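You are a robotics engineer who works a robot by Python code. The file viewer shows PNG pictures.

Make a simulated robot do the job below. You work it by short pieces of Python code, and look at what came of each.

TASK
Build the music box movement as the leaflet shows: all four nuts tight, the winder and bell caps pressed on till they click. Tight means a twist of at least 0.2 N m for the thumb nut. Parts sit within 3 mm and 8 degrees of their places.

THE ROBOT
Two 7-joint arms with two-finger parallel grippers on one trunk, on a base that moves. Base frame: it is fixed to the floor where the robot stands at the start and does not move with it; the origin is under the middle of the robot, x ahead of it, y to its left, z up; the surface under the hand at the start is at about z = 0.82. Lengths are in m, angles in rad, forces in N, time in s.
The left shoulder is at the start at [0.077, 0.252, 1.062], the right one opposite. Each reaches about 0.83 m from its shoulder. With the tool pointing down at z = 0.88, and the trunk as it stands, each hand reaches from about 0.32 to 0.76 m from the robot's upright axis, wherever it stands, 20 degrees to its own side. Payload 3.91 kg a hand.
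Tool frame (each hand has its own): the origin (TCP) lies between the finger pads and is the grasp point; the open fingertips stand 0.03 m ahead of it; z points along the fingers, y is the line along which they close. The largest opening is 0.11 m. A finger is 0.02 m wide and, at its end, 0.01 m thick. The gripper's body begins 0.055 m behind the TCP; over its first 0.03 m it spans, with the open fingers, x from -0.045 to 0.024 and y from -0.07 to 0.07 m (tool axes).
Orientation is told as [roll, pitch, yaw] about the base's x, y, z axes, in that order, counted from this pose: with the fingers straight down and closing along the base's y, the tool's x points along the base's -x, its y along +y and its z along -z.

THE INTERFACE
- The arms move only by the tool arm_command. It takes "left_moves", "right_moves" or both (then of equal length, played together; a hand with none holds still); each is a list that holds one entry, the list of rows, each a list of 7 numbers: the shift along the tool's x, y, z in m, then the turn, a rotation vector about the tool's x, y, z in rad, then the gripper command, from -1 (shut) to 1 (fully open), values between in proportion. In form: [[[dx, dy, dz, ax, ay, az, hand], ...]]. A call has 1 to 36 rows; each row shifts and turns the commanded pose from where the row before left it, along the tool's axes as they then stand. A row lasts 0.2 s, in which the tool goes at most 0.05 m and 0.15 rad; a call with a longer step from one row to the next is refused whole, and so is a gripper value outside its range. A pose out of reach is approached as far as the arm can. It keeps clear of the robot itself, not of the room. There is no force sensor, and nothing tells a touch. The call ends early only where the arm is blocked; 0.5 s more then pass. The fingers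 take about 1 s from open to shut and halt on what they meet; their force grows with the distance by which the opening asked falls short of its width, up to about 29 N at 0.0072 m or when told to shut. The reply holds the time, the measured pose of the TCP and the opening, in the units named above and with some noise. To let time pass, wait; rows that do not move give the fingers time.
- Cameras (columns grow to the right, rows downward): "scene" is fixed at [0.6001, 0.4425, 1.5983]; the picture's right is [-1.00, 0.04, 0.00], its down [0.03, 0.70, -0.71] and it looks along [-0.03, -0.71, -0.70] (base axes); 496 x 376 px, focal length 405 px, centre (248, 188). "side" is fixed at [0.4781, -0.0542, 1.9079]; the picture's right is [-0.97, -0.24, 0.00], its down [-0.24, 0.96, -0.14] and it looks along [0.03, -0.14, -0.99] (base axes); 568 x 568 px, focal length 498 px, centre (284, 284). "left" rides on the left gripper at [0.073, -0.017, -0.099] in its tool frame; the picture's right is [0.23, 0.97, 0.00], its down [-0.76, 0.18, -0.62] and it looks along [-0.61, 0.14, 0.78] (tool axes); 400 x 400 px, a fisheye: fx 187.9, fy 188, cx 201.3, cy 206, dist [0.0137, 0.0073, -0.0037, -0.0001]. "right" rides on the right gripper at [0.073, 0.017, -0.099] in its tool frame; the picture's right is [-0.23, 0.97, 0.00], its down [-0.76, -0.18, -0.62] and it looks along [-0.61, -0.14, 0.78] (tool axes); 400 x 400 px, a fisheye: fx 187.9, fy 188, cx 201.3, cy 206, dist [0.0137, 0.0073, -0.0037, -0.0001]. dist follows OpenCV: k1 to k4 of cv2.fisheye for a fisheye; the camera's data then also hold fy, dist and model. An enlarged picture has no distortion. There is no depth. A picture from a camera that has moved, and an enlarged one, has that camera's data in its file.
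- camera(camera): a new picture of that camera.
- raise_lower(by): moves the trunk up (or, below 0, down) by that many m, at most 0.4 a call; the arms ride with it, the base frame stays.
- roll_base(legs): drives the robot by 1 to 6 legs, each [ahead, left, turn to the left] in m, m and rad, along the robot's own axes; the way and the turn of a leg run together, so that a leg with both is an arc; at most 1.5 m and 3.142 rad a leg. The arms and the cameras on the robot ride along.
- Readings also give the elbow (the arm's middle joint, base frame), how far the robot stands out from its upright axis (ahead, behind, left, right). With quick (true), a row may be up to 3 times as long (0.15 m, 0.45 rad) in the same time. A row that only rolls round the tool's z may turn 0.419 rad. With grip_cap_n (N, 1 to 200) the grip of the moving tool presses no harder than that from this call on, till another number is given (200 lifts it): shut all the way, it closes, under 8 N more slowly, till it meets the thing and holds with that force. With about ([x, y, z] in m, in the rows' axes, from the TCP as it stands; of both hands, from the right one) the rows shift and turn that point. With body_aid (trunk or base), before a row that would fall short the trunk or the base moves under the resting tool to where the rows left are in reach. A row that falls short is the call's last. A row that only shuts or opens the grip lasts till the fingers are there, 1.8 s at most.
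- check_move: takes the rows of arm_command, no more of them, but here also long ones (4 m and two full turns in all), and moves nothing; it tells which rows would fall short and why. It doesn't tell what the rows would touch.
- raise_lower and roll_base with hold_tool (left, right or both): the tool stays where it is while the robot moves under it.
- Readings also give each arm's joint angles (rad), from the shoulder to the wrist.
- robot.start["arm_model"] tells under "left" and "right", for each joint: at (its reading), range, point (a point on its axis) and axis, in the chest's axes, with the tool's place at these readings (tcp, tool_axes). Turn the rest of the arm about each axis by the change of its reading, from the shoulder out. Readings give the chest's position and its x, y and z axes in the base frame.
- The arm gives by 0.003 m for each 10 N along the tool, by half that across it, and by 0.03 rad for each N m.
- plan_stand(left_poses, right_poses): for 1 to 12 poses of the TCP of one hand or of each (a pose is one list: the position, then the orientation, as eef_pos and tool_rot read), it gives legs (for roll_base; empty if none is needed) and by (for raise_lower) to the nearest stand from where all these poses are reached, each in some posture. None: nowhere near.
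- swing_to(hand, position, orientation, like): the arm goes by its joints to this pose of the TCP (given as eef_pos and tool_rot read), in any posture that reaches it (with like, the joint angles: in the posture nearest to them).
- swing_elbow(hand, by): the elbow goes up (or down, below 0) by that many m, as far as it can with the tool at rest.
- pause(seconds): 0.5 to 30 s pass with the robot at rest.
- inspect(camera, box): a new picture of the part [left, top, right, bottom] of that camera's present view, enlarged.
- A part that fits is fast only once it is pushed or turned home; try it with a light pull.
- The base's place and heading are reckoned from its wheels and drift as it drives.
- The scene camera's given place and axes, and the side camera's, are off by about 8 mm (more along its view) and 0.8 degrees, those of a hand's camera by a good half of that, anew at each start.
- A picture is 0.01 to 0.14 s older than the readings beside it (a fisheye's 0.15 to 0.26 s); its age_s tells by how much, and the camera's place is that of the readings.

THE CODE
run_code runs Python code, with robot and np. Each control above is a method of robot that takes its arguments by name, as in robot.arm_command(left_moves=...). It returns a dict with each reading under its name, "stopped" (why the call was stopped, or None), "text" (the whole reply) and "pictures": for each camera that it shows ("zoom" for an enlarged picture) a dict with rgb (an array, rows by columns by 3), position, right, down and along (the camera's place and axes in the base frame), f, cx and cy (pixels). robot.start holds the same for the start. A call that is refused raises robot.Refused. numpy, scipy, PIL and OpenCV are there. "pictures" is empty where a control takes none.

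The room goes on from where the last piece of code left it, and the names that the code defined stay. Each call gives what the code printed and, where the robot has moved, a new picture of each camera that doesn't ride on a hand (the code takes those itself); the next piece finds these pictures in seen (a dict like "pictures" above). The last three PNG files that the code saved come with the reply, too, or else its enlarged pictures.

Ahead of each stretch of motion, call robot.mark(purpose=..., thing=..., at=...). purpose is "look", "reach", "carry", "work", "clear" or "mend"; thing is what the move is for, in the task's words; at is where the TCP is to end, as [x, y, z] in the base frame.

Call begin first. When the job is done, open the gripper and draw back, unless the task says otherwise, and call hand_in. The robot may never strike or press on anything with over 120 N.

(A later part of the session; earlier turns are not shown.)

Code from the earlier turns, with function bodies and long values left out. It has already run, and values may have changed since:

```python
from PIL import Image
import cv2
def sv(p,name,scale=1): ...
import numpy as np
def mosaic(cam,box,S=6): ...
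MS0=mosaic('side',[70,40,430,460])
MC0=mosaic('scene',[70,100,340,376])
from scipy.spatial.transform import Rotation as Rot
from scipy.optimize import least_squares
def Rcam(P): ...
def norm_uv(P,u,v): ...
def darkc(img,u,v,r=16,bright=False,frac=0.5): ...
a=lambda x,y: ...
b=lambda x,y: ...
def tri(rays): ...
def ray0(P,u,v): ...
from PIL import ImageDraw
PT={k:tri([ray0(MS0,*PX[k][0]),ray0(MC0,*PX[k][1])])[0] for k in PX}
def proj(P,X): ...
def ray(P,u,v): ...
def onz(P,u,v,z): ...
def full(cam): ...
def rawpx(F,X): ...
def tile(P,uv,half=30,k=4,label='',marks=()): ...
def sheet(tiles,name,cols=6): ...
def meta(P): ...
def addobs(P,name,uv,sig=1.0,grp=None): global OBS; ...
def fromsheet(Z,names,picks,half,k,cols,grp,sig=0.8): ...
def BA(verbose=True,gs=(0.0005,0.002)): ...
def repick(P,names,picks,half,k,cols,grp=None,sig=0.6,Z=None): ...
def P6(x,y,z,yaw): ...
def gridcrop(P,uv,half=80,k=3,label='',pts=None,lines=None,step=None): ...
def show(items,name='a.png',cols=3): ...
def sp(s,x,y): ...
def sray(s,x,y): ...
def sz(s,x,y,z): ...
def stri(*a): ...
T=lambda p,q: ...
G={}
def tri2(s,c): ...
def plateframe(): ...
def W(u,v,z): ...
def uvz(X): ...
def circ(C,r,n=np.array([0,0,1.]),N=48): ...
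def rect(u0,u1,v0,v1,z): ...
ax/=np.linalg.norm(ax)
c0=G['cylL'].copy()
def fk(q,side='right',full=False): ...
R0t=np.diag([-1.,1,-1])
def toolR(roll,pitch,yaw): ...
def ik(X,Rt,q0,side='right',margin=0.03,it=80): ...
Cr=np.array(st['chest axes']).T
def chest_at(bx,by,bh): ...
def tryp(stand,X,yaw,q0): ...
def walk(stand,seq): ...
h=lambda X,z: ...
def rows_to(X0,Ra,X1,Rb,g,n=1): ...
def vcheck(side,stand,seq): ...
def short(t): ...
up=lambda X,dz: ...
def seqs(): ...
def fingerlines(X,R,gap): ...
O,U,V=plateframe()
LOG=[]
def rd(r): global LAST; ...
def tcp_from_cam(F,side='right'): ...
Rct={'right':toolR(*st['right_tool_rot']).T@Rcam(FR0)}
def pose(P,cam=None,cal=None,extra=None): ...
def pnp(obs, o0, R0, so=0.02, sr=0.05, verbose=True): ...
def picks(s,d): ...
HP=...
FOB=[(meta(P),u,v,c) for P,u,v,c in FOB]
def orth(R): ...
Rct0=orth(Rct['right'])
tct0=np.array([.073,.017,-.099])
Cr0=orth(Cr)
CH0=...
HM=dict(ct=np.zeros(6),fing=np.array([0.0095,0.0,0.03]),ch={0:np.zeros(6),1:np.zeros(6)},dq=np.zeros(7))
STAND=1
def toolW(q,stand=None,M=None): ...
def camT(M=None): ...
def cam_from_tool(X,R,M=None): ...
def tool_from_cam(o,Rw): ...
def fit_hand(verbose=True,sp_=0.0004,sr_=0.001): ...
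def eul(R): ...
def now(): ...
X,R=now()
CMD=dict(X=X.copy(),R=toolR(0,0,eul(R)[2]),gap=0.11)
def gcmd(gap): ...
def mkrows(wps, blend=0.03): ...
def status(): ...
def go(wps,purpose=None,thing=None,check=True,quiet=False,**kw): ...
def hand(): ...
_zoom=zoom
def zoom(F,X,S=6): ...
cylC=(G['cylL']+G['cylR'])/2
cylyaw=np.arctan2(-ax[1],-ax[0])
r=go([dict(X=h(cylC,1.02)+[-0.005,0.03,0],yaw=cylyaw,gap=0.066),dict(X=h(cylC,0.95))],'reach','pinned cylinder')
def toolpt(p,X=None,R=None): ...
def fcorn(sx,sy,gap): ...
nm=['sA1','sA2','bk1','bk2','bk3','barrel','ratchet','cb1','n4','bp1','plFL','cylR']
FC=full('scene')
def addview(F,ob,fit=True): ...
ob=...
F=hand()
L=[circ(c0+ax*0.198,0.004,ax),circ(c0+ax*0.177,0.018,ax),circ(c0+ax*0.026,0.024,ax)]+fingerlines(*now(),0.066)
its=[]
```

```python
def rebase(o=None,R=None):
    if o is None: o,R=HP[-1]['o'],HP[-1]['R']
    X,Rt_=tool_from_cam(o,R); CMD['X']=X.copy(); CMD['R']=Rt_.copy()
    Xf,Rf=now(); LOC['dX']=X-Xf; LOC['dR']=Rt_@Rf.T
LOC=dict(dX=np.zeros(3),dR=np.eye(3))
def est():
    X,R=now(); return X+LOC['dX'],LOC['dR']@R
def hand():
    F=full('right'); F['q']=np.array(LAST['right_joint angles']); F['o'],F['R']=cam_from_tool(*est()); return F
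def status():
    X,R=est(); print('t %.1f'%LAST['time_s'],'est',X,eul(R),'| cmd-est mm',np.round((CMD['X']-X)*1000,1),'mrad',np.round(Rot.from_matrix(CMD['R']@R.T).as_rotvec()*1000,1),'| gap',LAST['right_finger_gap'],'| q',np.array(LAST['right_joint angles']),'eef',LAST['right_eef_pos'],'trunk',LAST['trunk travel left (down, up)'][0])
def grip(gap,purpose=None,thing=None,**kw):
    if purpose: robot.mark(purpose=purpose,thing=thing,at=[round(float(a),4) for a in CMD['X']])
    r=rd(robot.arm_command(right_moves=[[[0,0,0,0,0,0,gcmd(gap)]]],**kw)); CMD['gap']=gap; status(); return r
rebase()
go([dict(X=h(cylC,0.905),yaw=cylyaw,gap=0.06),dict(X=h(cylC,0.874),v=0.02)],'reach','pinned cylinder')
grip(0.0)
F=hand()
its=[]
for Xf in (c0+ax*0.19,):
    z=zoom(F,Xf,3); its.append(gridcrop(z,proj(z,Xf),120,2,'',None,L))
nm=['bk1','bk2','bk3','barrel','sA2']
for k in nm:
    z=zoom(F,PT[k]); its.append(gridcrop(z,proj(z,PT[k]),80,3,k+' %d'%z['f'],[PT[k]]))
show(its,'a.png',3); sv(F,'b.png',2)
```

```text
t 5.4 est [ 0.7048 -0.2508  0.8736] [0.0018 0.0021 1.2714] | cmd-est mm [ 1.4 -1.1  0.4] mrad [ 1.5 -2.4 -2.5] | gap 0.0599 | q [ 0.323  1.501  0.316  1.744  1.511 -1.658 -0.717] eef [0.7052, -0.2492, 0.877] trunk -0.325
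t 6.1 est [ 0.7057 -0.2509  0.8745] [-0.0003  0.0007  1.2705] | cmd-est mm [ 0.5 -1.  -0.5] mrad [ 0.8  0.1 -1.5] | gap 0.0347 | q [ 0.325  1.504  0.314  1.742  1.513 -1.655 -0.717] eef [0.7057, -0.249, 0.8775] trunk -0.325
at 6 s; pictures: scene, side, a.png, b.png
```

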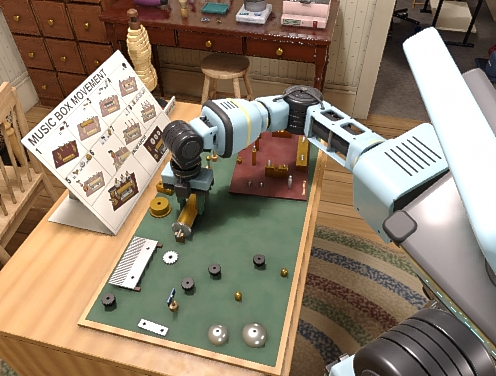

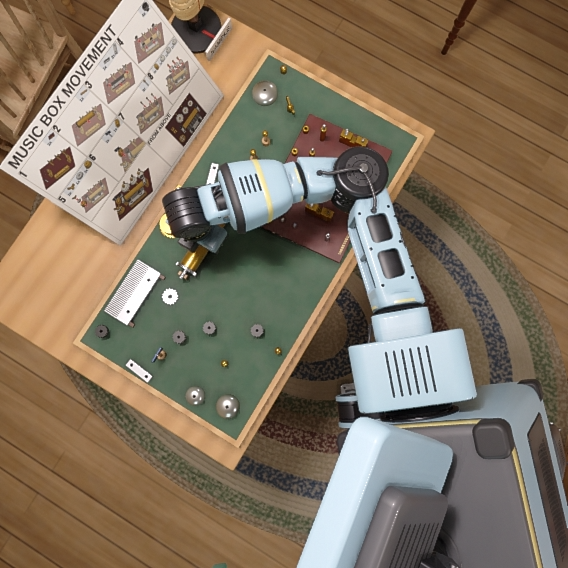

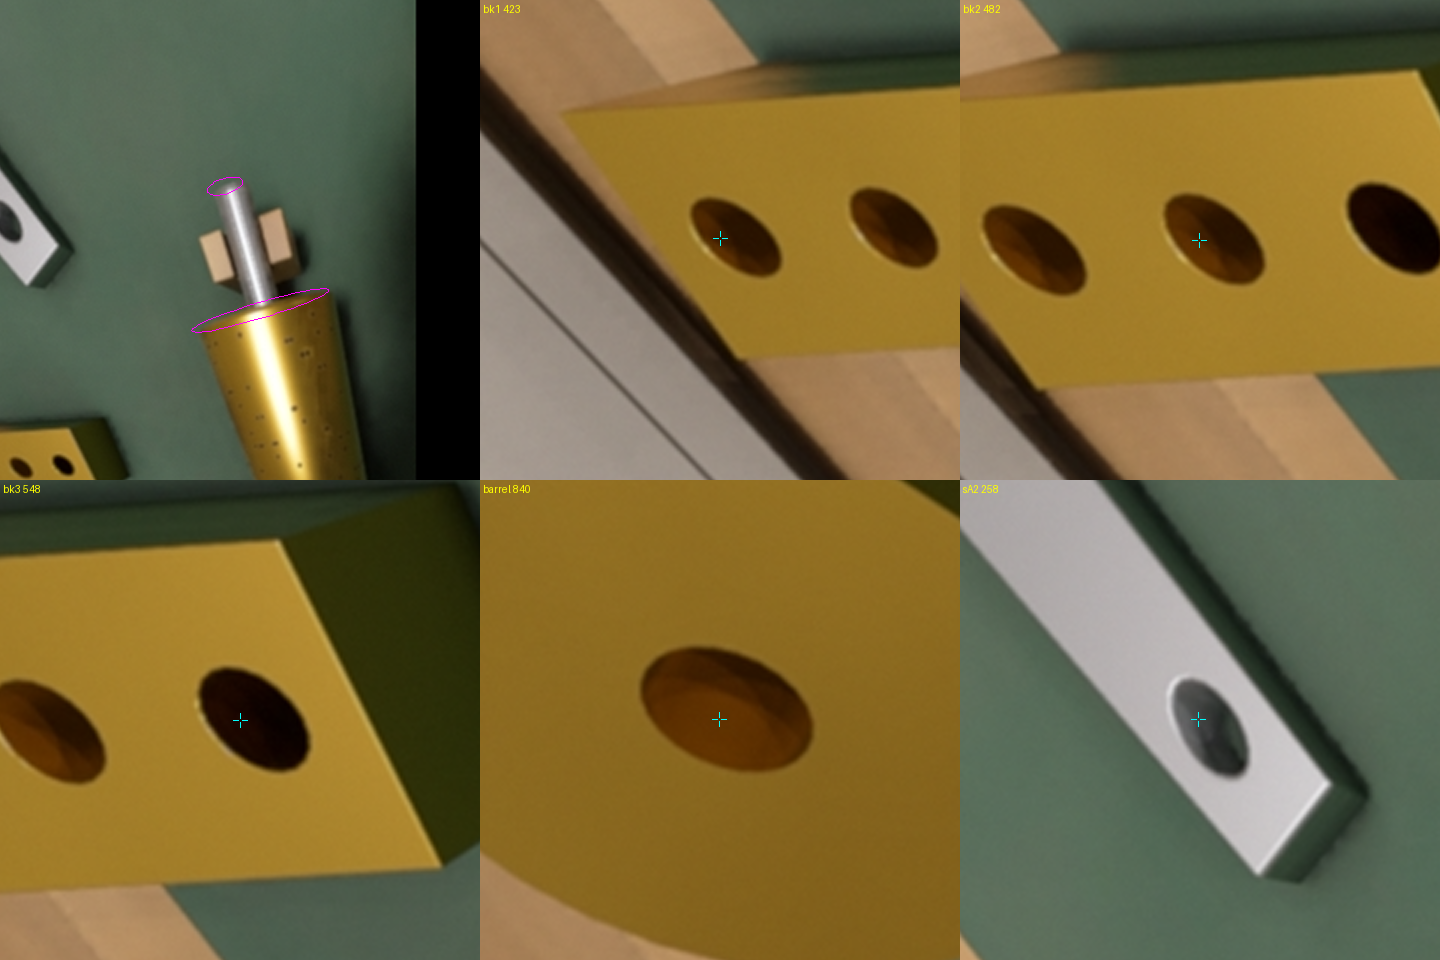

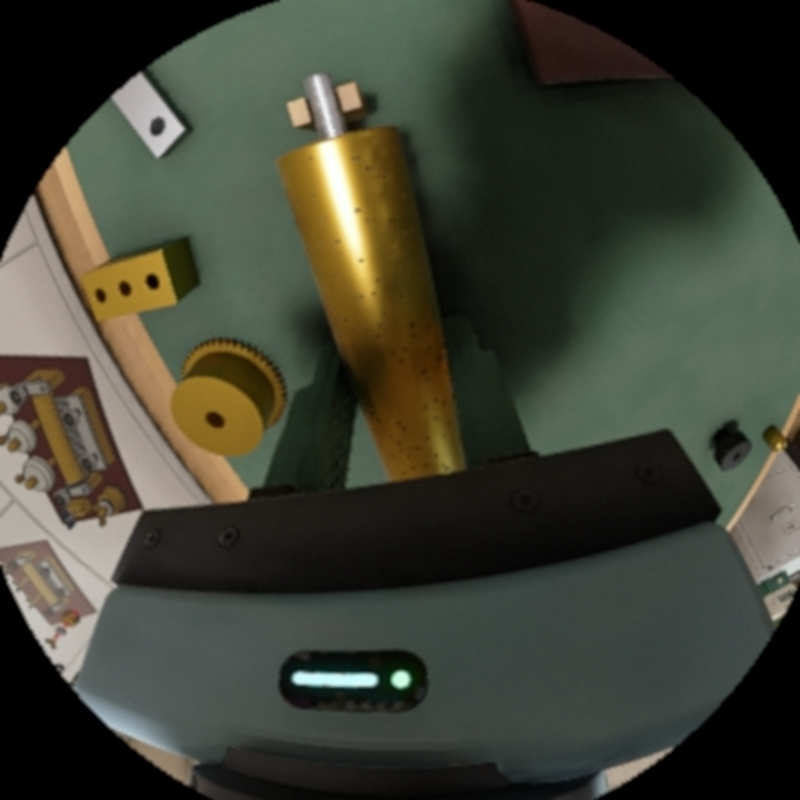

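```python
ob=picks('a',dict(bk1=(736,237),bk2=(1214,239),bk3=(254,719),barrel=(727,708),sA2=(1210,727)))
z=zoom(F,PT['n4']); u,v,d_=darkc(z['rgb'],*np.round(proj(z,PT['n4'])).astype(int),r=12); print(proj(z,PT['n4']),u,v,d_)
o,R=pnp(ob,F['o'],F['R'],so=0.002,sr=0.004); print(tool_from_cam(o,R)[0],eul(tool_from_cam(o,R)[1]))
Xg,Rg=tool_from_cam(o,R)
cyl_t=Rg.T@(h(cylC,0.856)-Xg); print('cyl in tool',cyl_t, Rg.T@ax)
PY=np.arctan2(-U[1],-U[0]); print(PY)
tgt=W(0.089,0,0.92)
go([dict(X=h(cylC,0.895),v=0.02,b=0),dict(X=h(cylC,0.98),b=0.04),dict(X=h(tgt,0.98),yaw=PY,b=0.035),dict(X=tgt,v=0.03)],'carry','pinned cylinder')
F=hand(); sv(F,'b.png',2)
nm=['stR','piR','stC2','stC1','po3','po2','po1','so3','so2','so1']
its=[]
for k in nm:
    z=zoom(F,PT[k]); its.append(gridcrop(z,proj(z,PT[k]),60,2,k+' %d'%z['f'],[PT[k]]))
show(its,'a.png',5)
```

```text
[156.4354 182.5119] 155.43650793650795 182.84126984126985 12.666024736934256
pnp shift [-0.0004 -0.0002  0.0013  0.0004 -0.0004 -0.0018] res px [0.2 0.1 0.1 0.2 0.2]
[ 0.7053 -0.2511  0.8758] [-0.0016  0.0014  1.2716]
cyl in tool [ 0.0004 -0.001   0.0198] [1.     0.0026 0.0014]
1.365590391540909
t 10.0 est [ 0.4614 -0.4556  0.9218] [-0.0009  0.0008  1.3674] | cmd-est mm [ 3.  -1.1 -1.8] mrad [ 1.   0.7 -1.8] | gap 0.0347 | q [-0.88   0.742  1.723  1.936  1.56  -1.822 -1.438] eef [0.4625, -0.4517, 0.9233] trunk -0.325
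at 10 s; pictures: scene, side, b.png, a.png
```

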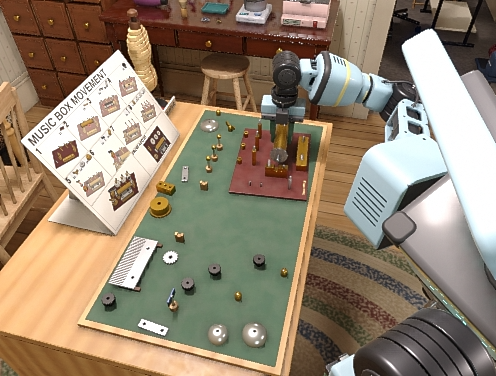

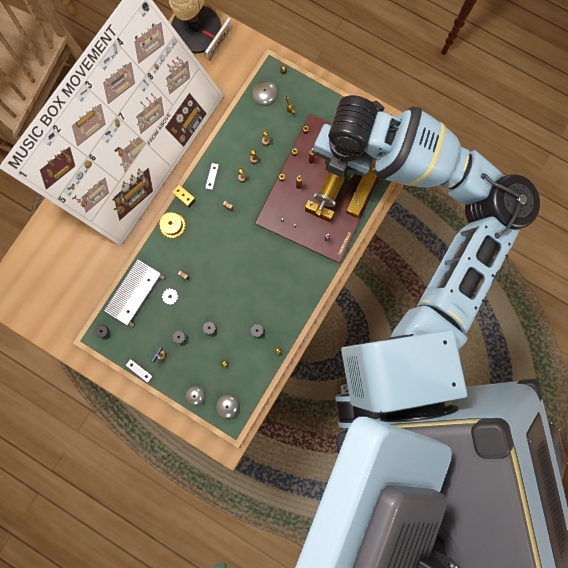

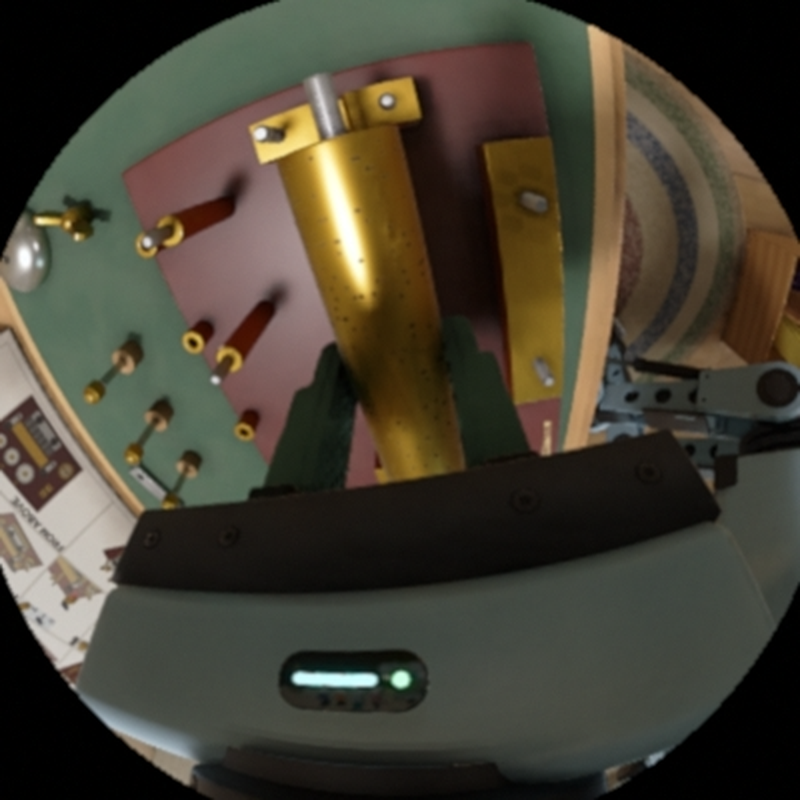

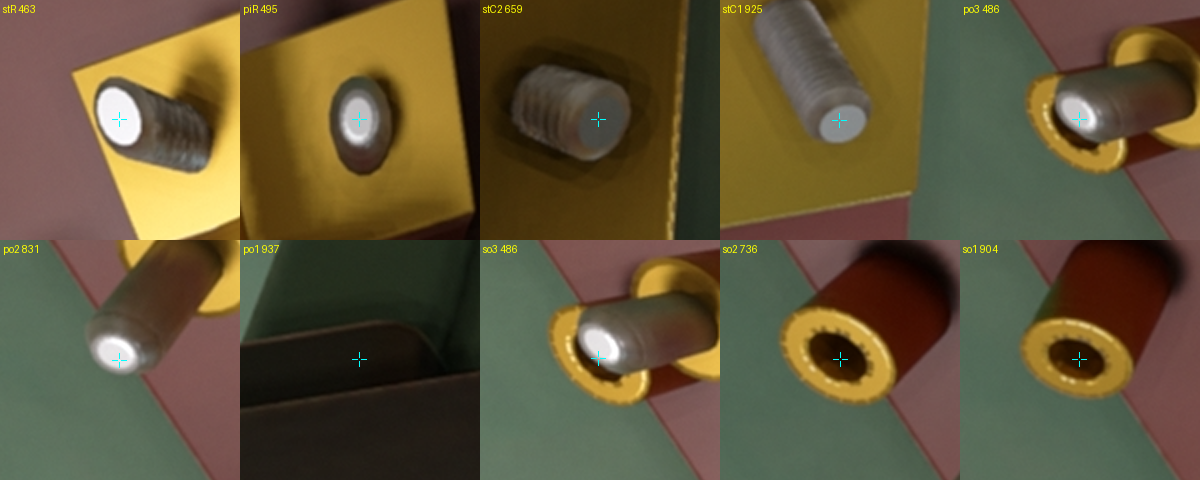

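```python
ob=picks('a',dict(stR=(119,116),piR=(359,120),stC2=(603,122),stC1=(842,124),po3=(1076,113),po2=(117,354),so2=(838,356),so1=(1076,359)))
addview(F,ob); rebase(); F=hand(); FC=full('scene'); FS=full('side')
def cyl_lines(C,a_):
    return [circ(C-a_*0.099,0.004,a_),circ(C+a_*0.099,0.004,a_),circ(C-a_*0.078,0.024,a_),circ(C+a_*0.078,0.018,a_)]
X,R=est(); C=X+R@np.array([0.0004,0,0.0198]); a_=R[:,0]; L=cyl_lines(C,a_); print(uvz(C),a_@V,a_[2])
its=[]
for P,Xf,hf in [(F,C+a_*0.099,80),(F,C+a_*0.078,160),(FC,C-a_*0.09,60),(FS,C-a_*0.09,60),(FC,C+a_*0.09,60)]:
    z=zoom(P,Xf); its.append(gridcrop(z,proj(z,Xf),hf,240/hf,P['cam'],None,L))
show(its,'a.png',3)
```

```text
pnp shift [-0.0002  0.0007 -0.0001  0.0031 -0.0016 -0.005 ] res px [0.5 1.5 1.3 1.2 0.8 1.7 0.6 0.3]
cost 28.8 ct [-0.0038  0.0001  0.0031 -0.0045  0.0032  0.0001] fing [0.0098 0.0003 0.03  ] dq [ 0.0011  0.0003 -0.0028  0.0002  0.0002 -0.0003  0.0005]
ch {0: array([ 0.0004, -0.0017, -0.0004,  0.0016, -0.0019,  0.003 ]), 1: array([-0.0003, -0.0038, -0.0006,  0.0049, -0.0009,  0.0046])}
E mm/mrad
 [[ 0.  -0.  -0.   0.1 -0.1  0.1]
 [-0.3 -0.2  0.5 -0.6 -0.3 -1.3]
 [ 0.3  0.1 -0.4  0.9  0.7 -0.2]
 [ 0.   0.  -0.1 -0.8 -0.2  1.3]]
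finger res [-0.2 -0.3  0.3 -0.1  0.8  0.2 -0.1  0.3]
tool by pnp [ 0.4612 -0.4554  0.9217] [-0.0051  0.0032  1.3699]  fk [ 0.4612 -0.4556  0.9219] [-0.0038 -0.0001  1.3684]
[ 0.0889 -0.0034  0.9019] 0.0042907960299412885 0.003229179195679008
at 10 s; pictures: a.png
```

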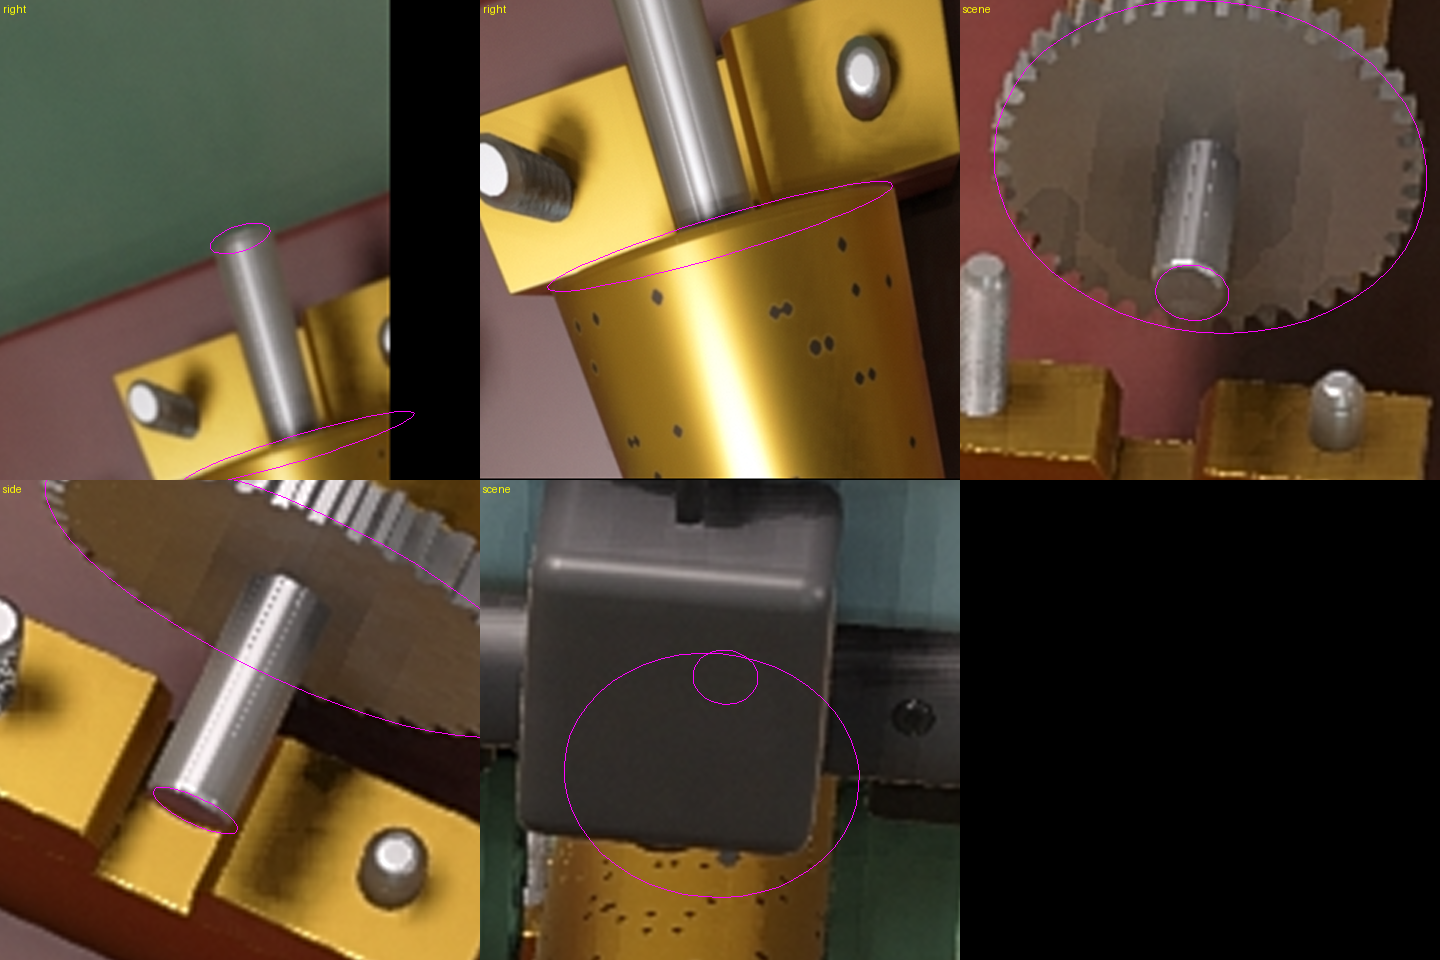

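```python
def relocal(so=0.001,sr=0.0012):
    hp=HP[-1]; o,R=pnp(hp['ob'],*cam_from_tool(*toolW(hp['q'])),so=so,sr=sr,verbose=False); rebase(o,R); X,R=est(); print('relocal',X,eul(R),'loc',LOC['dX']*1000)
def sync(rot=True):
    X,R=est(); CMD['X']=X.copy()
    if rot: CMD['R']=R.copy()
relocal()
go([dict(X=W(0.089,0,0.909),yaw=PY+0.001,v=0.012),dict(X=W(0.089,0,0.900),v=0.01)],'carry','pinned cylinder')
print(uvz(est()[0]))
sync()
go([dict(X=W(0.089,0,0.896),yaw=PY+0.001,v=0.005),dict(X=W(0.089,0,0.8878),v=0.005)],'carry','pinned cylinder')
print(uvz(est()[0]))
F=hand(); FC=full('scene'); FS=full('side')
C=W(0.089,0,0.868); L=cyl_lines(C,U); its=[]
for P,Xf,hf in [(F,C+U*0.088,160),(FC,C-U*0.09,60),(FS,C-U*0.09,60)]:
    z=zoom(P,Xf); its.append(gridcrop(z,proj(z,Xf),hf,240/hf,P['cam'],None,L))
show(its,'a.png',3)
```

```text
relocal [ 0.4612 -0.4556  0.9218] [-0.0043  0.0009  1.3697] loc [ 0.0115  0.0159 -0.0975]
t 11.1 est [ 0.465  -0.4563  0.8987] [ 0.0063 -0.0079  1.3606] | cmd-est mm [-0.5 -0.4  1.3] mrad [-9.  -4.6  5.9] | gap 0.0347 | q [-0.862  0.745  1.649  1.925  1.534 -1.778 -1.435] eef [0.4651, -0.4536, 0.9015] trunk -0.325
[0.0885 0.0004 0.8987]
t 12.0 est [ 0.4643 -0.4577  0.8884] [-0.0035  0.0015  1.3701] | cmd-est mm [ 0.2  1.  -0.6] mrad [ 2.2  3.1 -3.5] | gap 0.0347 | q [-0.852  0.733  1.618  1.934  1.508 -1.749 -1.449] eef [0.4655, -0.4547, 0.8899] trunk -0.325
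[0.09   0.0001 0.8884]
at 12 s; pictures: scene, side, a.png
```

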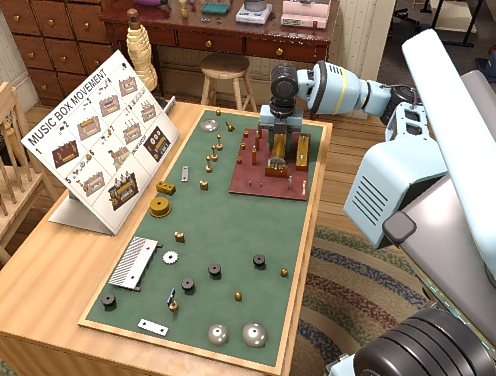

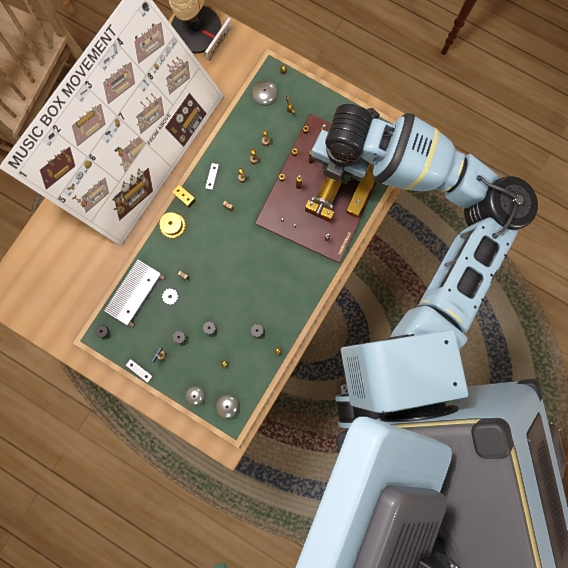

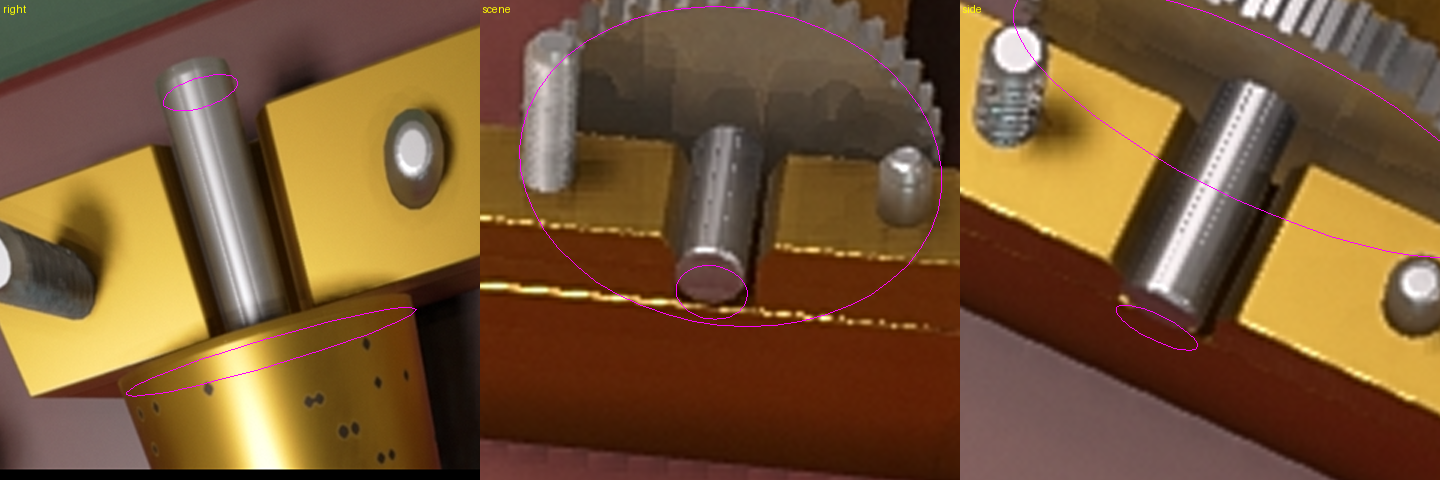

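```python
Xe,e=stri(('a',1163,313),('a',709,278)); print(uvz(Xe),e)
du=-0.010-uvz(Xe)[0]; print(du)
go([dict(X=CMD['X']+U*du*0.9+[0,0,-0.0005],v=0.005)],'carry','pinned cylinder')
print(uvz(est()[0]))
grip(0.052,'clear','pinned cylinder'); print(uvz(est()[0]))
F=hand(); FC=full('scene'); FS=full('side'); its=[]
for P,Xf,hf in [(F,C+U*0.088,160),(FC,C-U*0.09,60),(FS,C-U*0.09,60)]:
    z=zoom(P,Xf); its.append(gridcrop(z,proj(z,Xf),hf,240/hf,P['cam'],None,L))
its+=[gridcrop(MS0,proj(MS0,(PT['cbA']+PT['cbC'])/2),240,1,'comb'),gridcrop(MC0,proj(MC0,PT['cbC']),48,5,'comb'),gridcrop(MC0,proj(MC0,PT['cbD']),48,5,'comb')]
show(its,'a.png',3)
```

```text
[-0.0088  0.0002  0.8691] 0.23
-0.001171154264547957
t 12.4 est [ 0.4649 -0.4568  0.8879] [-0.0053  0.      1.3703] | cmd-est mm [-0.2  1.2 -0.6] mrad [ 1.1  5.2 -3.7] | gap 0.0347 | q [-0.85   0.733  1.616  1.936  1.508 -1.747 -1.447] eef [0.4657, -0.4539, 0.89] trunk -0.325
[0.0891 0.0005 0.8879]
t 13.0 est [ 0.4666 -0.4558  0.8876] [-0.0058  0.      1.3715] | cmd-est mm [-1.9  0.1 -0.3] mrad [ 1.2  5.7 -4.9] | gap 0.0526 | q [-0.85   0.737  1.614  1.937  1.508 -1.745 -1.443] eef [0.4657, -0.4538, 0.8887] trunk -0.325
[0.0877 0.0019 0.8876]
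at 13 s; pictures: scene, side, a.png
```

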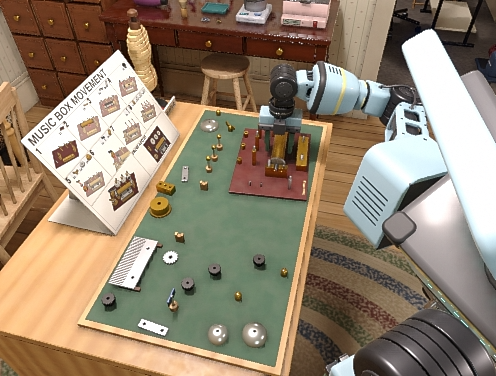

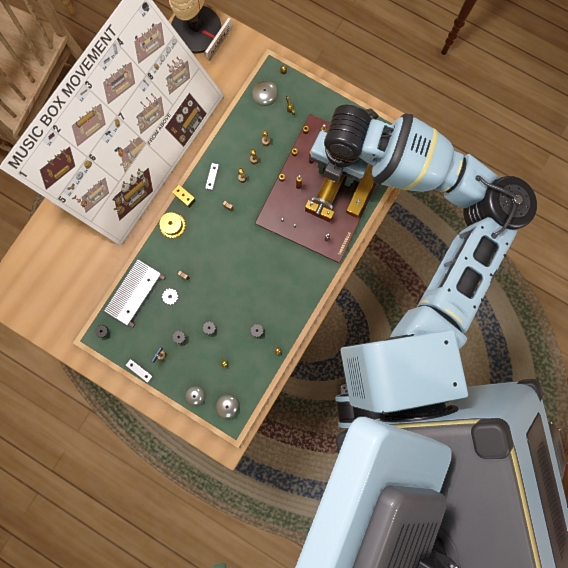

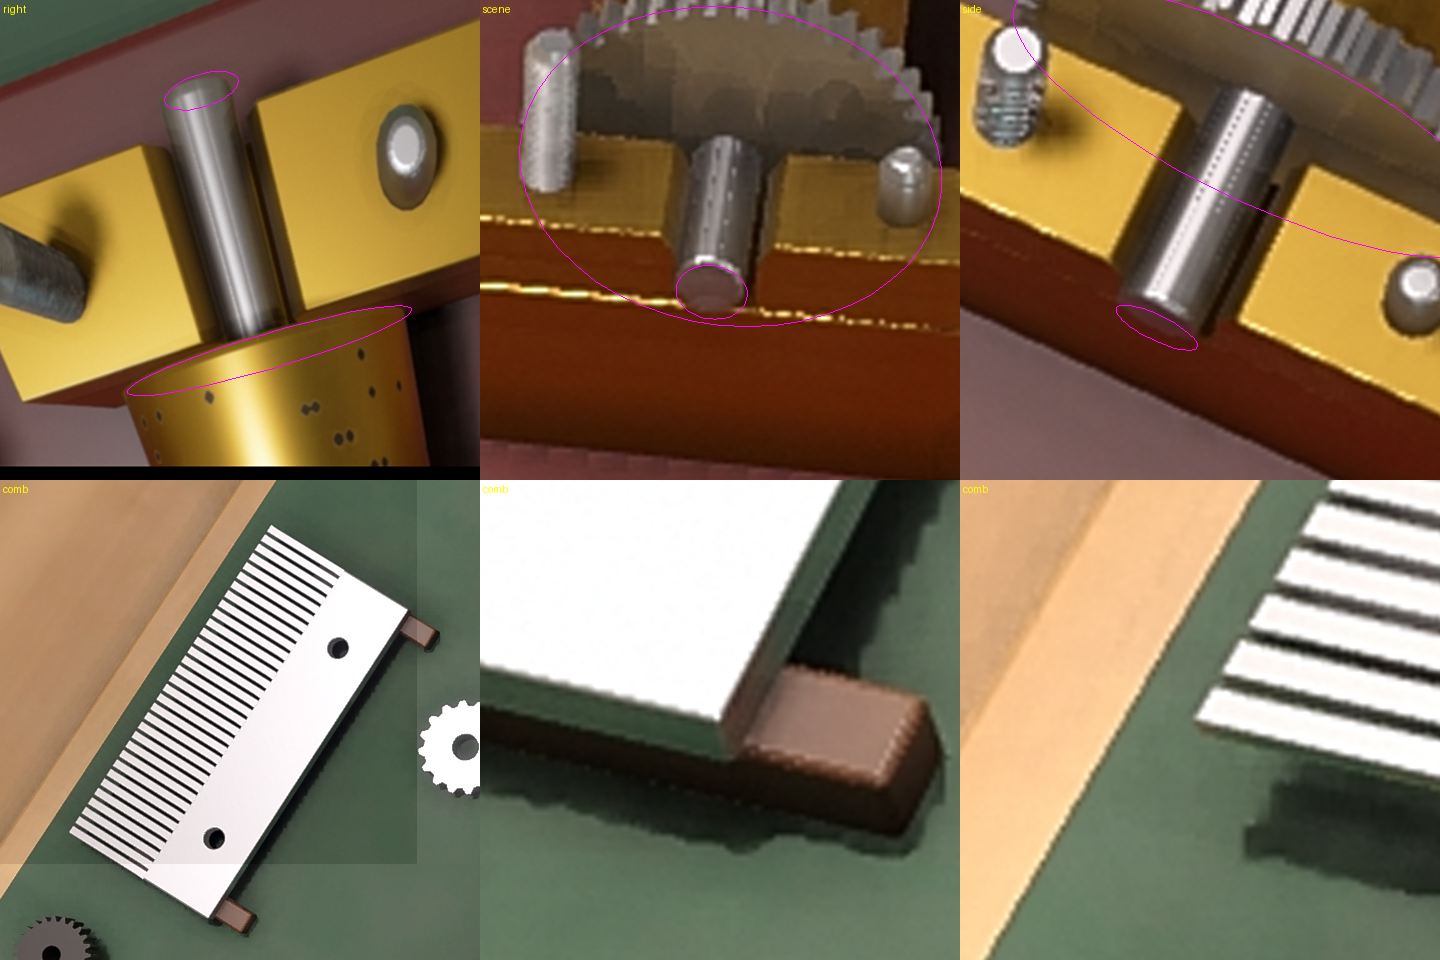

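```python
from scipy import ndimage as ndi, signal
def ortho(P,X,half=0.008,res=0.00005,ex=None,ey=None):
    ex=U if ex is None else ex; ey=-V if ey is None else ey
    n=int(round(half/res)); g=(np.arange(-n,n+1))*res; gx,gy=np.meshgrid(g,g)
    Pw=X+gx[...,None]*ex+gy[...,None]*ey; uv=proj(P,Pw)-0.5
    return cv2.remap(P['rgb'],uv[...,0].astype(np.float32),uv[...,1].astype(np.float32),cv2.INTER_CUBIC,borderMode=cv2.BORDER_REPLICATE)
def circfit(P,X,rr,search=0.0025,res=0.00005,sign=0):
    half=rr[1]+search+0.001; im=ortho(P,X,half,res); n=im.shape[0]//2
    g=np.log(im.astype(np.float32).sum(2)+30); gx=ndi.gaussian_filter(g,2.5,order=(0,1)); gy=ndi.gaussian_filter(g,2.5,order=(1,0))
    m=np.hypot(gx,gy); k=np.tanh(m/0.02)/(m+1e-9); gx*=k; gy*=k
    best=(-1,)
    for r in np.arange(rr[0],rr[1]+1e-9,0.0001)/res:
        hh=int(r+4); yy,xx=np.mgrid[-hh:hh+1,-hh:hh+1]; d=np.hypot(xx,yy)+1e-9; w=np.exp(-(d-r)**2/2/1.2**2); w/=w.sum()
        sc=cv2.filter2D(gx,-1,(w*xx/d).astype(np.float32))+cv2.filter2D(gy,-1,(w*yy/d).astype(np.float32))
        sc=np.abs(sc) if sign==0 else sc*sign
        s=int(search/res); sub=sc[n-s:n+s+1,n-s:n+s+1]; i,j=np.unravel_index(sub.argmax(),sub.shape)
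        if sub[i,j]>best[0]: best=(sub[i,j],j-s,i-s,r)
    sc,dx,dy,r=best; Xc=X+dx*res*U-dy*res*V
    vis=Image.fromarray(im); d=ImageDraw.Draw(vis); d.ellipse([n+dx-r,n+dy-r,n+dx+r,n+dy+r],outline=(255,0,255)); d.line([n-5,n,n+5,n],fill=(0,255,255)); d.line([n,n-5,n,n+5],fill=(0,255,255))
    return Xc,float(sc),r*res,vis
RAD={}
for k in ['stL','stR','stC1','stC2']: RAD[k]=(0.0018,0.0025)
for k in ['piL','piR','bp1','bp2','po1','po2','po3','arbor']: RAD[k]=(0.0012,0.0021)
for k in ['so1','so2','so3']: RAD[k]=(0.0054,0.0064)
for k in ['sA1','sA2','sB1','sB2','cb1','cb2','bk1','bk2','bk3','n1','n2','n3','n4','bellS','bellM','bellL']: RAD[k]=(0.003,0.0042)
for k in ['barrel','ratchet']: RAD[k]=(0.0042,0.0052)
def visible(F,X,gap=None):
    Xt,Rt_=tool_from_cam(F['o'],F['R']); t,Rc=camT(); p=Rt_.T@(X-Xt); d=p-t; q=d@Rc
    if np.degrees(np.arctan2(np.hypot(q[0],q[1]),q[2]))>57 or d[2]<0.02: return False
    if (t+d*(-0.055-t[2])/d[2])[0]<0.028 and abs((t+d*(-0.055-t[2])/d[2])[1])<0.08: return False
    gap=LAST['right_finger_gap'] if gap is None else gap
    for zz in np.arange(-0.055,min(0.031,p[2]),0.003):
        a_=t+d*(zz-t[2])/d[2]; wd=0.022 if zz<-0.04 else 0.0125
        if abs(a_[0])<wd and gap/2-0.002<abs(a_[1])<gap/2+0.018: return False
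    return True
def marks(F,names,search=0.0025,name='a.png',thr=0.55,extra=(),cols=8,vis=True):
    ob=[];ts=[];out={}
    for k in names:
        if vis and F['cam']=='right' and not visible(F,PT[k]): continue
        z=zoom(F,PT[k]); Xc,sc,r,im=circfit(z,PT[k],RAD[k],search); im=im.resize((180,180),Image.LANCZOS)
        ImageDraw.Draw(im).text((2,2),'%s %.2f r%.1f'%(k,sc,r*1000),fill=(255,255,0)); ts.append(im)
        d=Xc-PT[k]; out[k]=(round(d@U*1000,2),round(d@V*1000,2),round(sc,2))
        if sc>thr: ob.append((k,(meta(z),*proj(z,Xc),PT[k].copy())))
    ts+=[e.resize((180,180),Image.LANCZOS) for e in extra]
    if name and ts: sheet(ts,name,cols)
    print({k:tuple(map(float,v)) for k,v in out.items()}); return dict(ob)
PLATE=['stL','stR','stC1','stC2','piL','piR','bp1','bp2','po1','po2','po3','arbor','so1','so2','so3']
ob=marks(F,PLATE)
_=marks(FS,PLATE,name='b.png',search=0.001)
```

```text
{'stR': (-1.4, 0.1, 1.0), 'stC2': (-1.0, 1.05, 0.47), 'piR': (-1.25, 0.7, 0.98), 'po2': (-0.15, -0.85, 0.94), 'po3': (-1.1, -0.9, 0.95), 'so2': (-0.8, -0.5, 0.83), 'so3': (-0.25, -1.45, 0.26)}
{'stL': (-0.05, -0.1, 0.99), 'stR': (-0.55, 0.5, 0.35), 'stC1': (0.05, -0.05, 0.99), 'stC2': (-1.0, 0.25, 0.29), 'piL': (-0.15, -0.2, 0.98), 'piR': (0.1, 0.45, 0.47), 'bp1': (-0.15, -0.05, 0.99), 'bp2': (-0.1, -0.05, 0.98), 'po1': (-0.05, -0.1, 0.98), 'po2': (-1.0, 0.95, 0.29), 'po3': (0.05, -0.05, 0.96), 'arbor': (0.0, -0.2, 0.97), 'so1': (-0.4, -0.15, 0.89), 'so2': (-0.1, -0.4, 0.85), 'so3': (-0.05, -0.0, 0.89)}
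at 13 s; pictures: a.png, b.png
```

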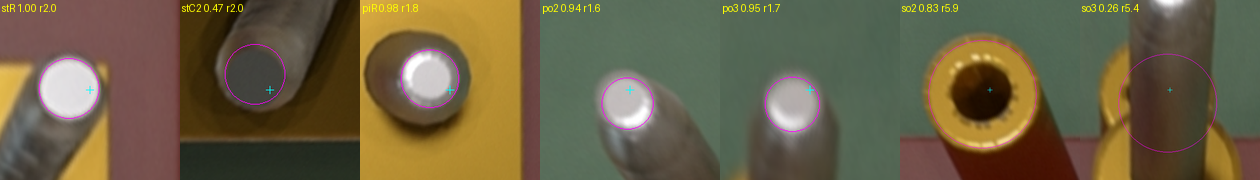

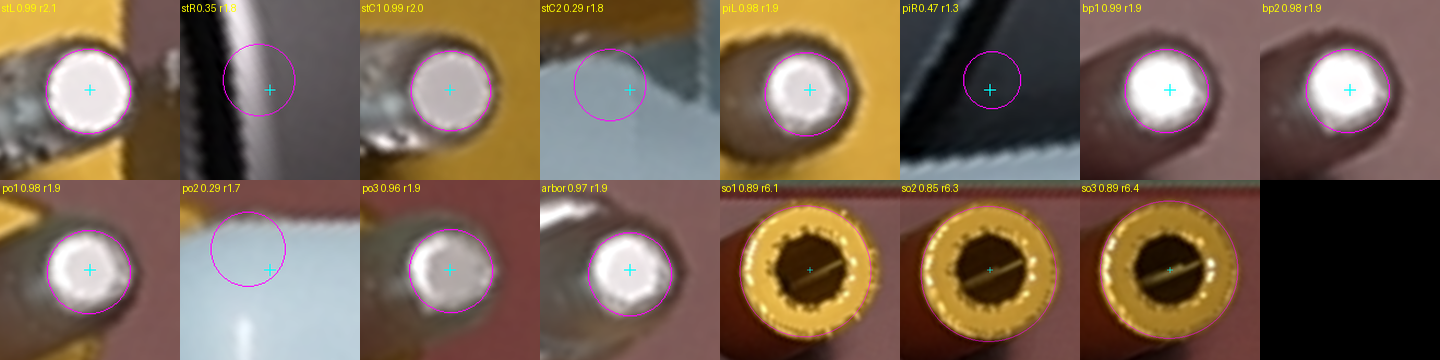

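```python
ob=marks(F,['stR','stC2','piR','po2','po3','so2'],thr=0.4,name=None)
o,R=pnp(list(ob.values()),F['o'],F['R']); X,Rt_=tool_from_cam(o,R); print('pnp',X,uvz(X),eul(Rt_))
for l in LOG: print(l['time_s'],l['right_eef_pos'],l['right_tool_rot'],l['left_eef_pos'],l['left_tool_rot'],l['robot x, y, heading'],l['chest position'])
Fh=full('right'); Rtool=Rcam(Fh)@Rct0.T; print('tcp by cam',Fh['position']-Rtool@tct0,eul(Rtool))
# comb
cU=PT['cb1']-PT['cb2']; cU[2]=0; cU/=np.linalg.norm(cU); cV=np.array([-cU[1],cU[0],0]); cO=(PT['cb1']+PT['cb2'])/2
for k in ['cb1','cb2','cbA','cbB','cbC','cbD']: print(k,np.round([(PT[k]-cO)@cU*1000,(PT[k]-cO)@cV*1000,PT[k][2]*1000],1))
def vdist(s,p,q,X):
    o,d=sray(s,*q); t=np.linalg.lstsq(d[:2,None],X[:2]-o[:2],rcond=None)[0][0]; return (o+t*d)[2]
print('comb bottom',vdist('a',None,(728,760),PT['cbC']),'tooth bottom',vdist('a',None,(1200,731),PT['cbD']))
print(cO,np.arctan2(-cU[1],-cU[0]))
```

```text
{'stR': (-1.4, 0.1, 1.0), 'stC2': (-1.0, 1.05, 0.46), 'piR': (-1.25, 0.7, 0.98), 'po2': (-0.1, -0.8, 0.94), 'po3': (-1.05, -0.9, 0.95), 'so2': (-0.8, -0.55, 0.82)}
pnp shift [-0.0009 -0.0006  0.0012  0.0025 -0.0023 -0.0014] res px [0.1 1.2 0.9 0.9 0.2 0.7]
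pnp [ 0.4658 -0.4567  0.8886] [0.0887 0.0013 0.8886] [-0.0078  0.003   1.3711]
1.9 [0.6586, -0.059, 1.1175] [0.0, -0.001, 0.401] [0.4782, 0.3393, 1.1194] [0.0, 0.0, 0.399] [0.108, 0.1207, 0.404] [0.1627, 0.1406, 1.0738]
4.3 [0.7108, -0.2478, 0.9512] [-0.001, -0.003, 1.268] [0.4779, 0.3392, 1.1197] [0.0, 0.0, 0.399] [0.1082, 0.121, 0.404] [0.1626, 0.1404, 1.0739]
5.4 [0.7052, -0.2492, 0.877] [-0.003, 0.006, 1.267] [0.4781, 0.3388, 1.1197] [0.0, 0.0, 0.399] [0.1082, 0.1209, 0.404] [0.1621, 0.1392, 1.0721]
6.1 [0.7057, -0.249, 0.8775] [-0.005, 0.006, 1.267] [0.4781, 0.339, 1.1197] [0.0, 0.0, 0.399] [0.1082, 0.121, 0.404] [0.1621, 0.1394, 1.0721]
10.0 [0.4625, -0.4517, 0.9233] [-0.004, 0.005, 1.365] [0.4793, 0.3388, 1.1206] [0.0, 0.0, 0.399] [0.1082, 0.121, 0.404] [0.1645, 0.14, 1.0713]
11.1 [0.4651, -0.4536, 0.9015] [0.006, -0.002, 1.357] [0.4792, 0.3387, 1.1206] [0.0, 0.0, 0.399] [0.1082, 0.121, 0.404] [0.1644, 0.1399, 1.0713]
12.0 [0.4655, -0.4547, 0.8899] [-0.004, 0.01, 1.365] [0.4792, 0.3386, 1.1206] [0.0, 0.0, 0.399] [0.1082, 0.121, 0.404] [0.1644, 0.1399, 1.0713]
12.4 [0.4657, -0.4539, 0.89] [-0.006, 0.008, 1.365] [0.4789, 0.3387, 1.1207] [0.0, 0.0, 0.399] [0.1082, 0.1209, 0.404] [0.1641, 0.1399, 1.0713]
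13.0 [0.4657, -0.4538, 0.8887] [-0.006, 0.008, 1.365] [0.4791, 0.339, 1.1205] [0.0, 0.0, 0.399] [0.1082, 0.121, 0.404] [0.1644, 0.1402, 1.0713]
tcp by cam [ 0.4689 -0.4532  0.8887] [-0.0042  0.0068  1.3668]
cb1 [ 40.   -0.  842.6]
cb2 [-40.   -0.  842.6]
cbA [ 64.7  45.6 842.1]
cbB [ 64.5 -13.7 842.6]
cbC [-64.7 -13.8 842.6]
cbD [-64.8  45.3 842.5]
comb bottom 0.8373647996393648 tooth bottom 0.8412070498655786
[ 0.8157 -0.1005  0.8426] 1.2669427932049884
at 13 s; pictures: 406_zoom.png, 407_zoom.png, 408_zoom.png
```

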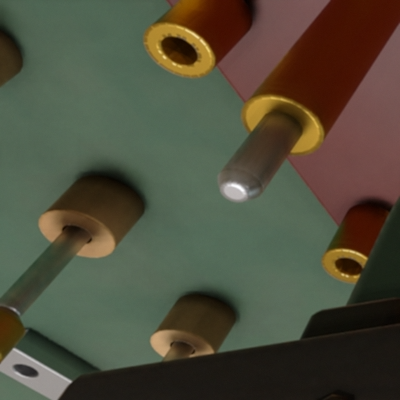

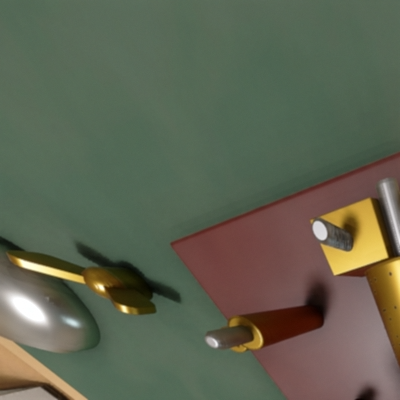

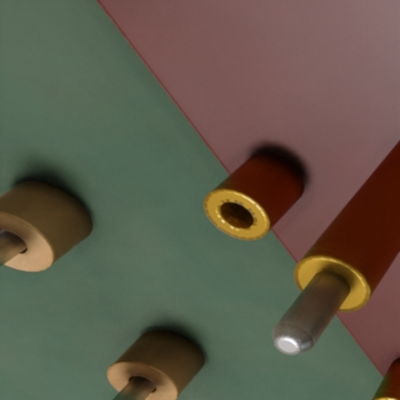

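```python
def fix(F,ob,so=0.003,sr=0.003,add=True):
    ob=list(ob.values()) if isinstance(ob,dict) else ob
    o,R=pnp(ob,F['o'],F['R'],so=so,sr=sr)
    if add and len(ob)>=4: HP.append(dict(stand=STAND,q=F['q'],ob=ob,o=o,R=R,eef=np.array(LAST['right_eef_pos']),rot=np.array(LAST['right_tool_rot'])))
    old=CMD['X'].copy(); rebase(o,R); F['o'],F['R']=o,R
    print('FIX',CMD['X'],'uvz',uvz(CMD['X']),'eul',eul(CMD['R']),'true-cmd mm(u,v,z)',np.round(np.array([(CMD['X']-old)@U,(CMD['X']-old)@V,(CMD['X']-old)[2]])*1000,2),'rot read',LAST['right_tool_rot'])
fix(F,ob)
combG=cO+cV*(0.0455-0.01375)/2; combyaw=np.arctan2(-cU[1],-cU[0]); print(combG)
wp=[dict(X=h(CMD['X'],0.975),yaw=PY,b=0.03),dict(X=h(combG,0.975),yaw=combyaw,gap=0.082,b=0.05),dict(X=h(combG,0.895),v=0.03)]
rows,poses=mkrows(wp); print(len(rows),robot.check_move(right_moves=[rows])['text'])
sv(F,'a.png')
```

```text
pnp shift [-0.0009 -0.0008  0.0012  0.0012 -0.0015 -0.0009] res px [0.1 1.2 0.9 0.8 0.4 0.8]
FIX [ 0.4658 -0.4567  0.8886] uvz [0.0888 0.0013 0.8886] eul [-0.0072  0.0016  1.3712] true-cmd mm(u,v,z) [0.81 1.34 1.34] rot read [-0.006, 0.008, 1.365]
[ 0.8309 -0.1052  0.8426]
18 every row is in reach
at 13 s; pictures: scene, side, a.png
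```

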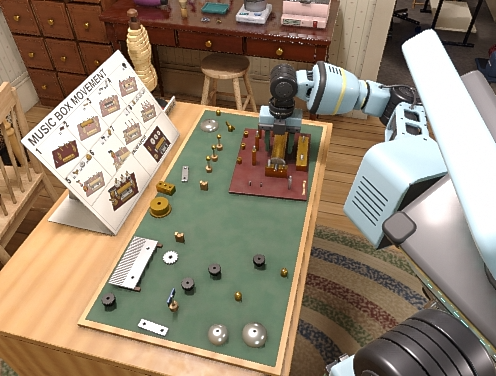

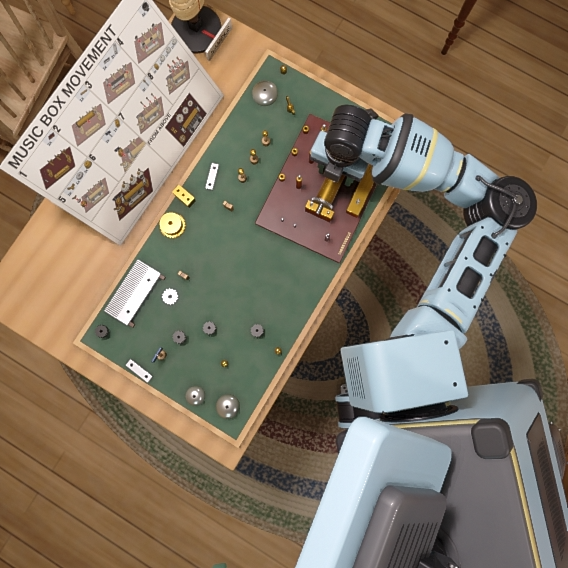

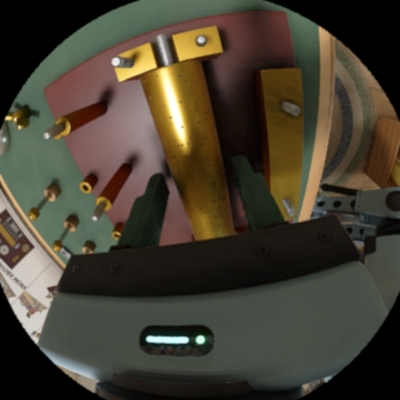

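```python
go(wp,'reach','comb')
F=hand(); sv(F,'b.png',2)
LOOSE=['cb1','cb2','ratchet','barrel','bk1','bk2','bk3','n1','n2','n3','n4','sB1','sB2','sA1','sA2']
ob=marks(F,LOOSE,search=0.005)
```

```text
t 17.1 est [ 0.831  -0.1073  0.8894] [0.0041 0.016  1.2635] | cmd-est mm [-0.2  2.1  5.6] mrad [14.  -8.7  3.4] | gap 0.0815 | q [-0.866  2.135  1.393  1.22   1.656 -1.559 -0.654] eef [0.8328, -0.1038, 0.8928] trunk -0.325
{'cb1': (3.3, 0.4, 1.0), 'cb2': (4.55, 0.1, 0.51), 'ratchet': (3.45, 1.55, 1.0), 'n2': (5.0, 3.3, 0.55)}
at 17 s; pictures: scene, side, b.png, a.png
```

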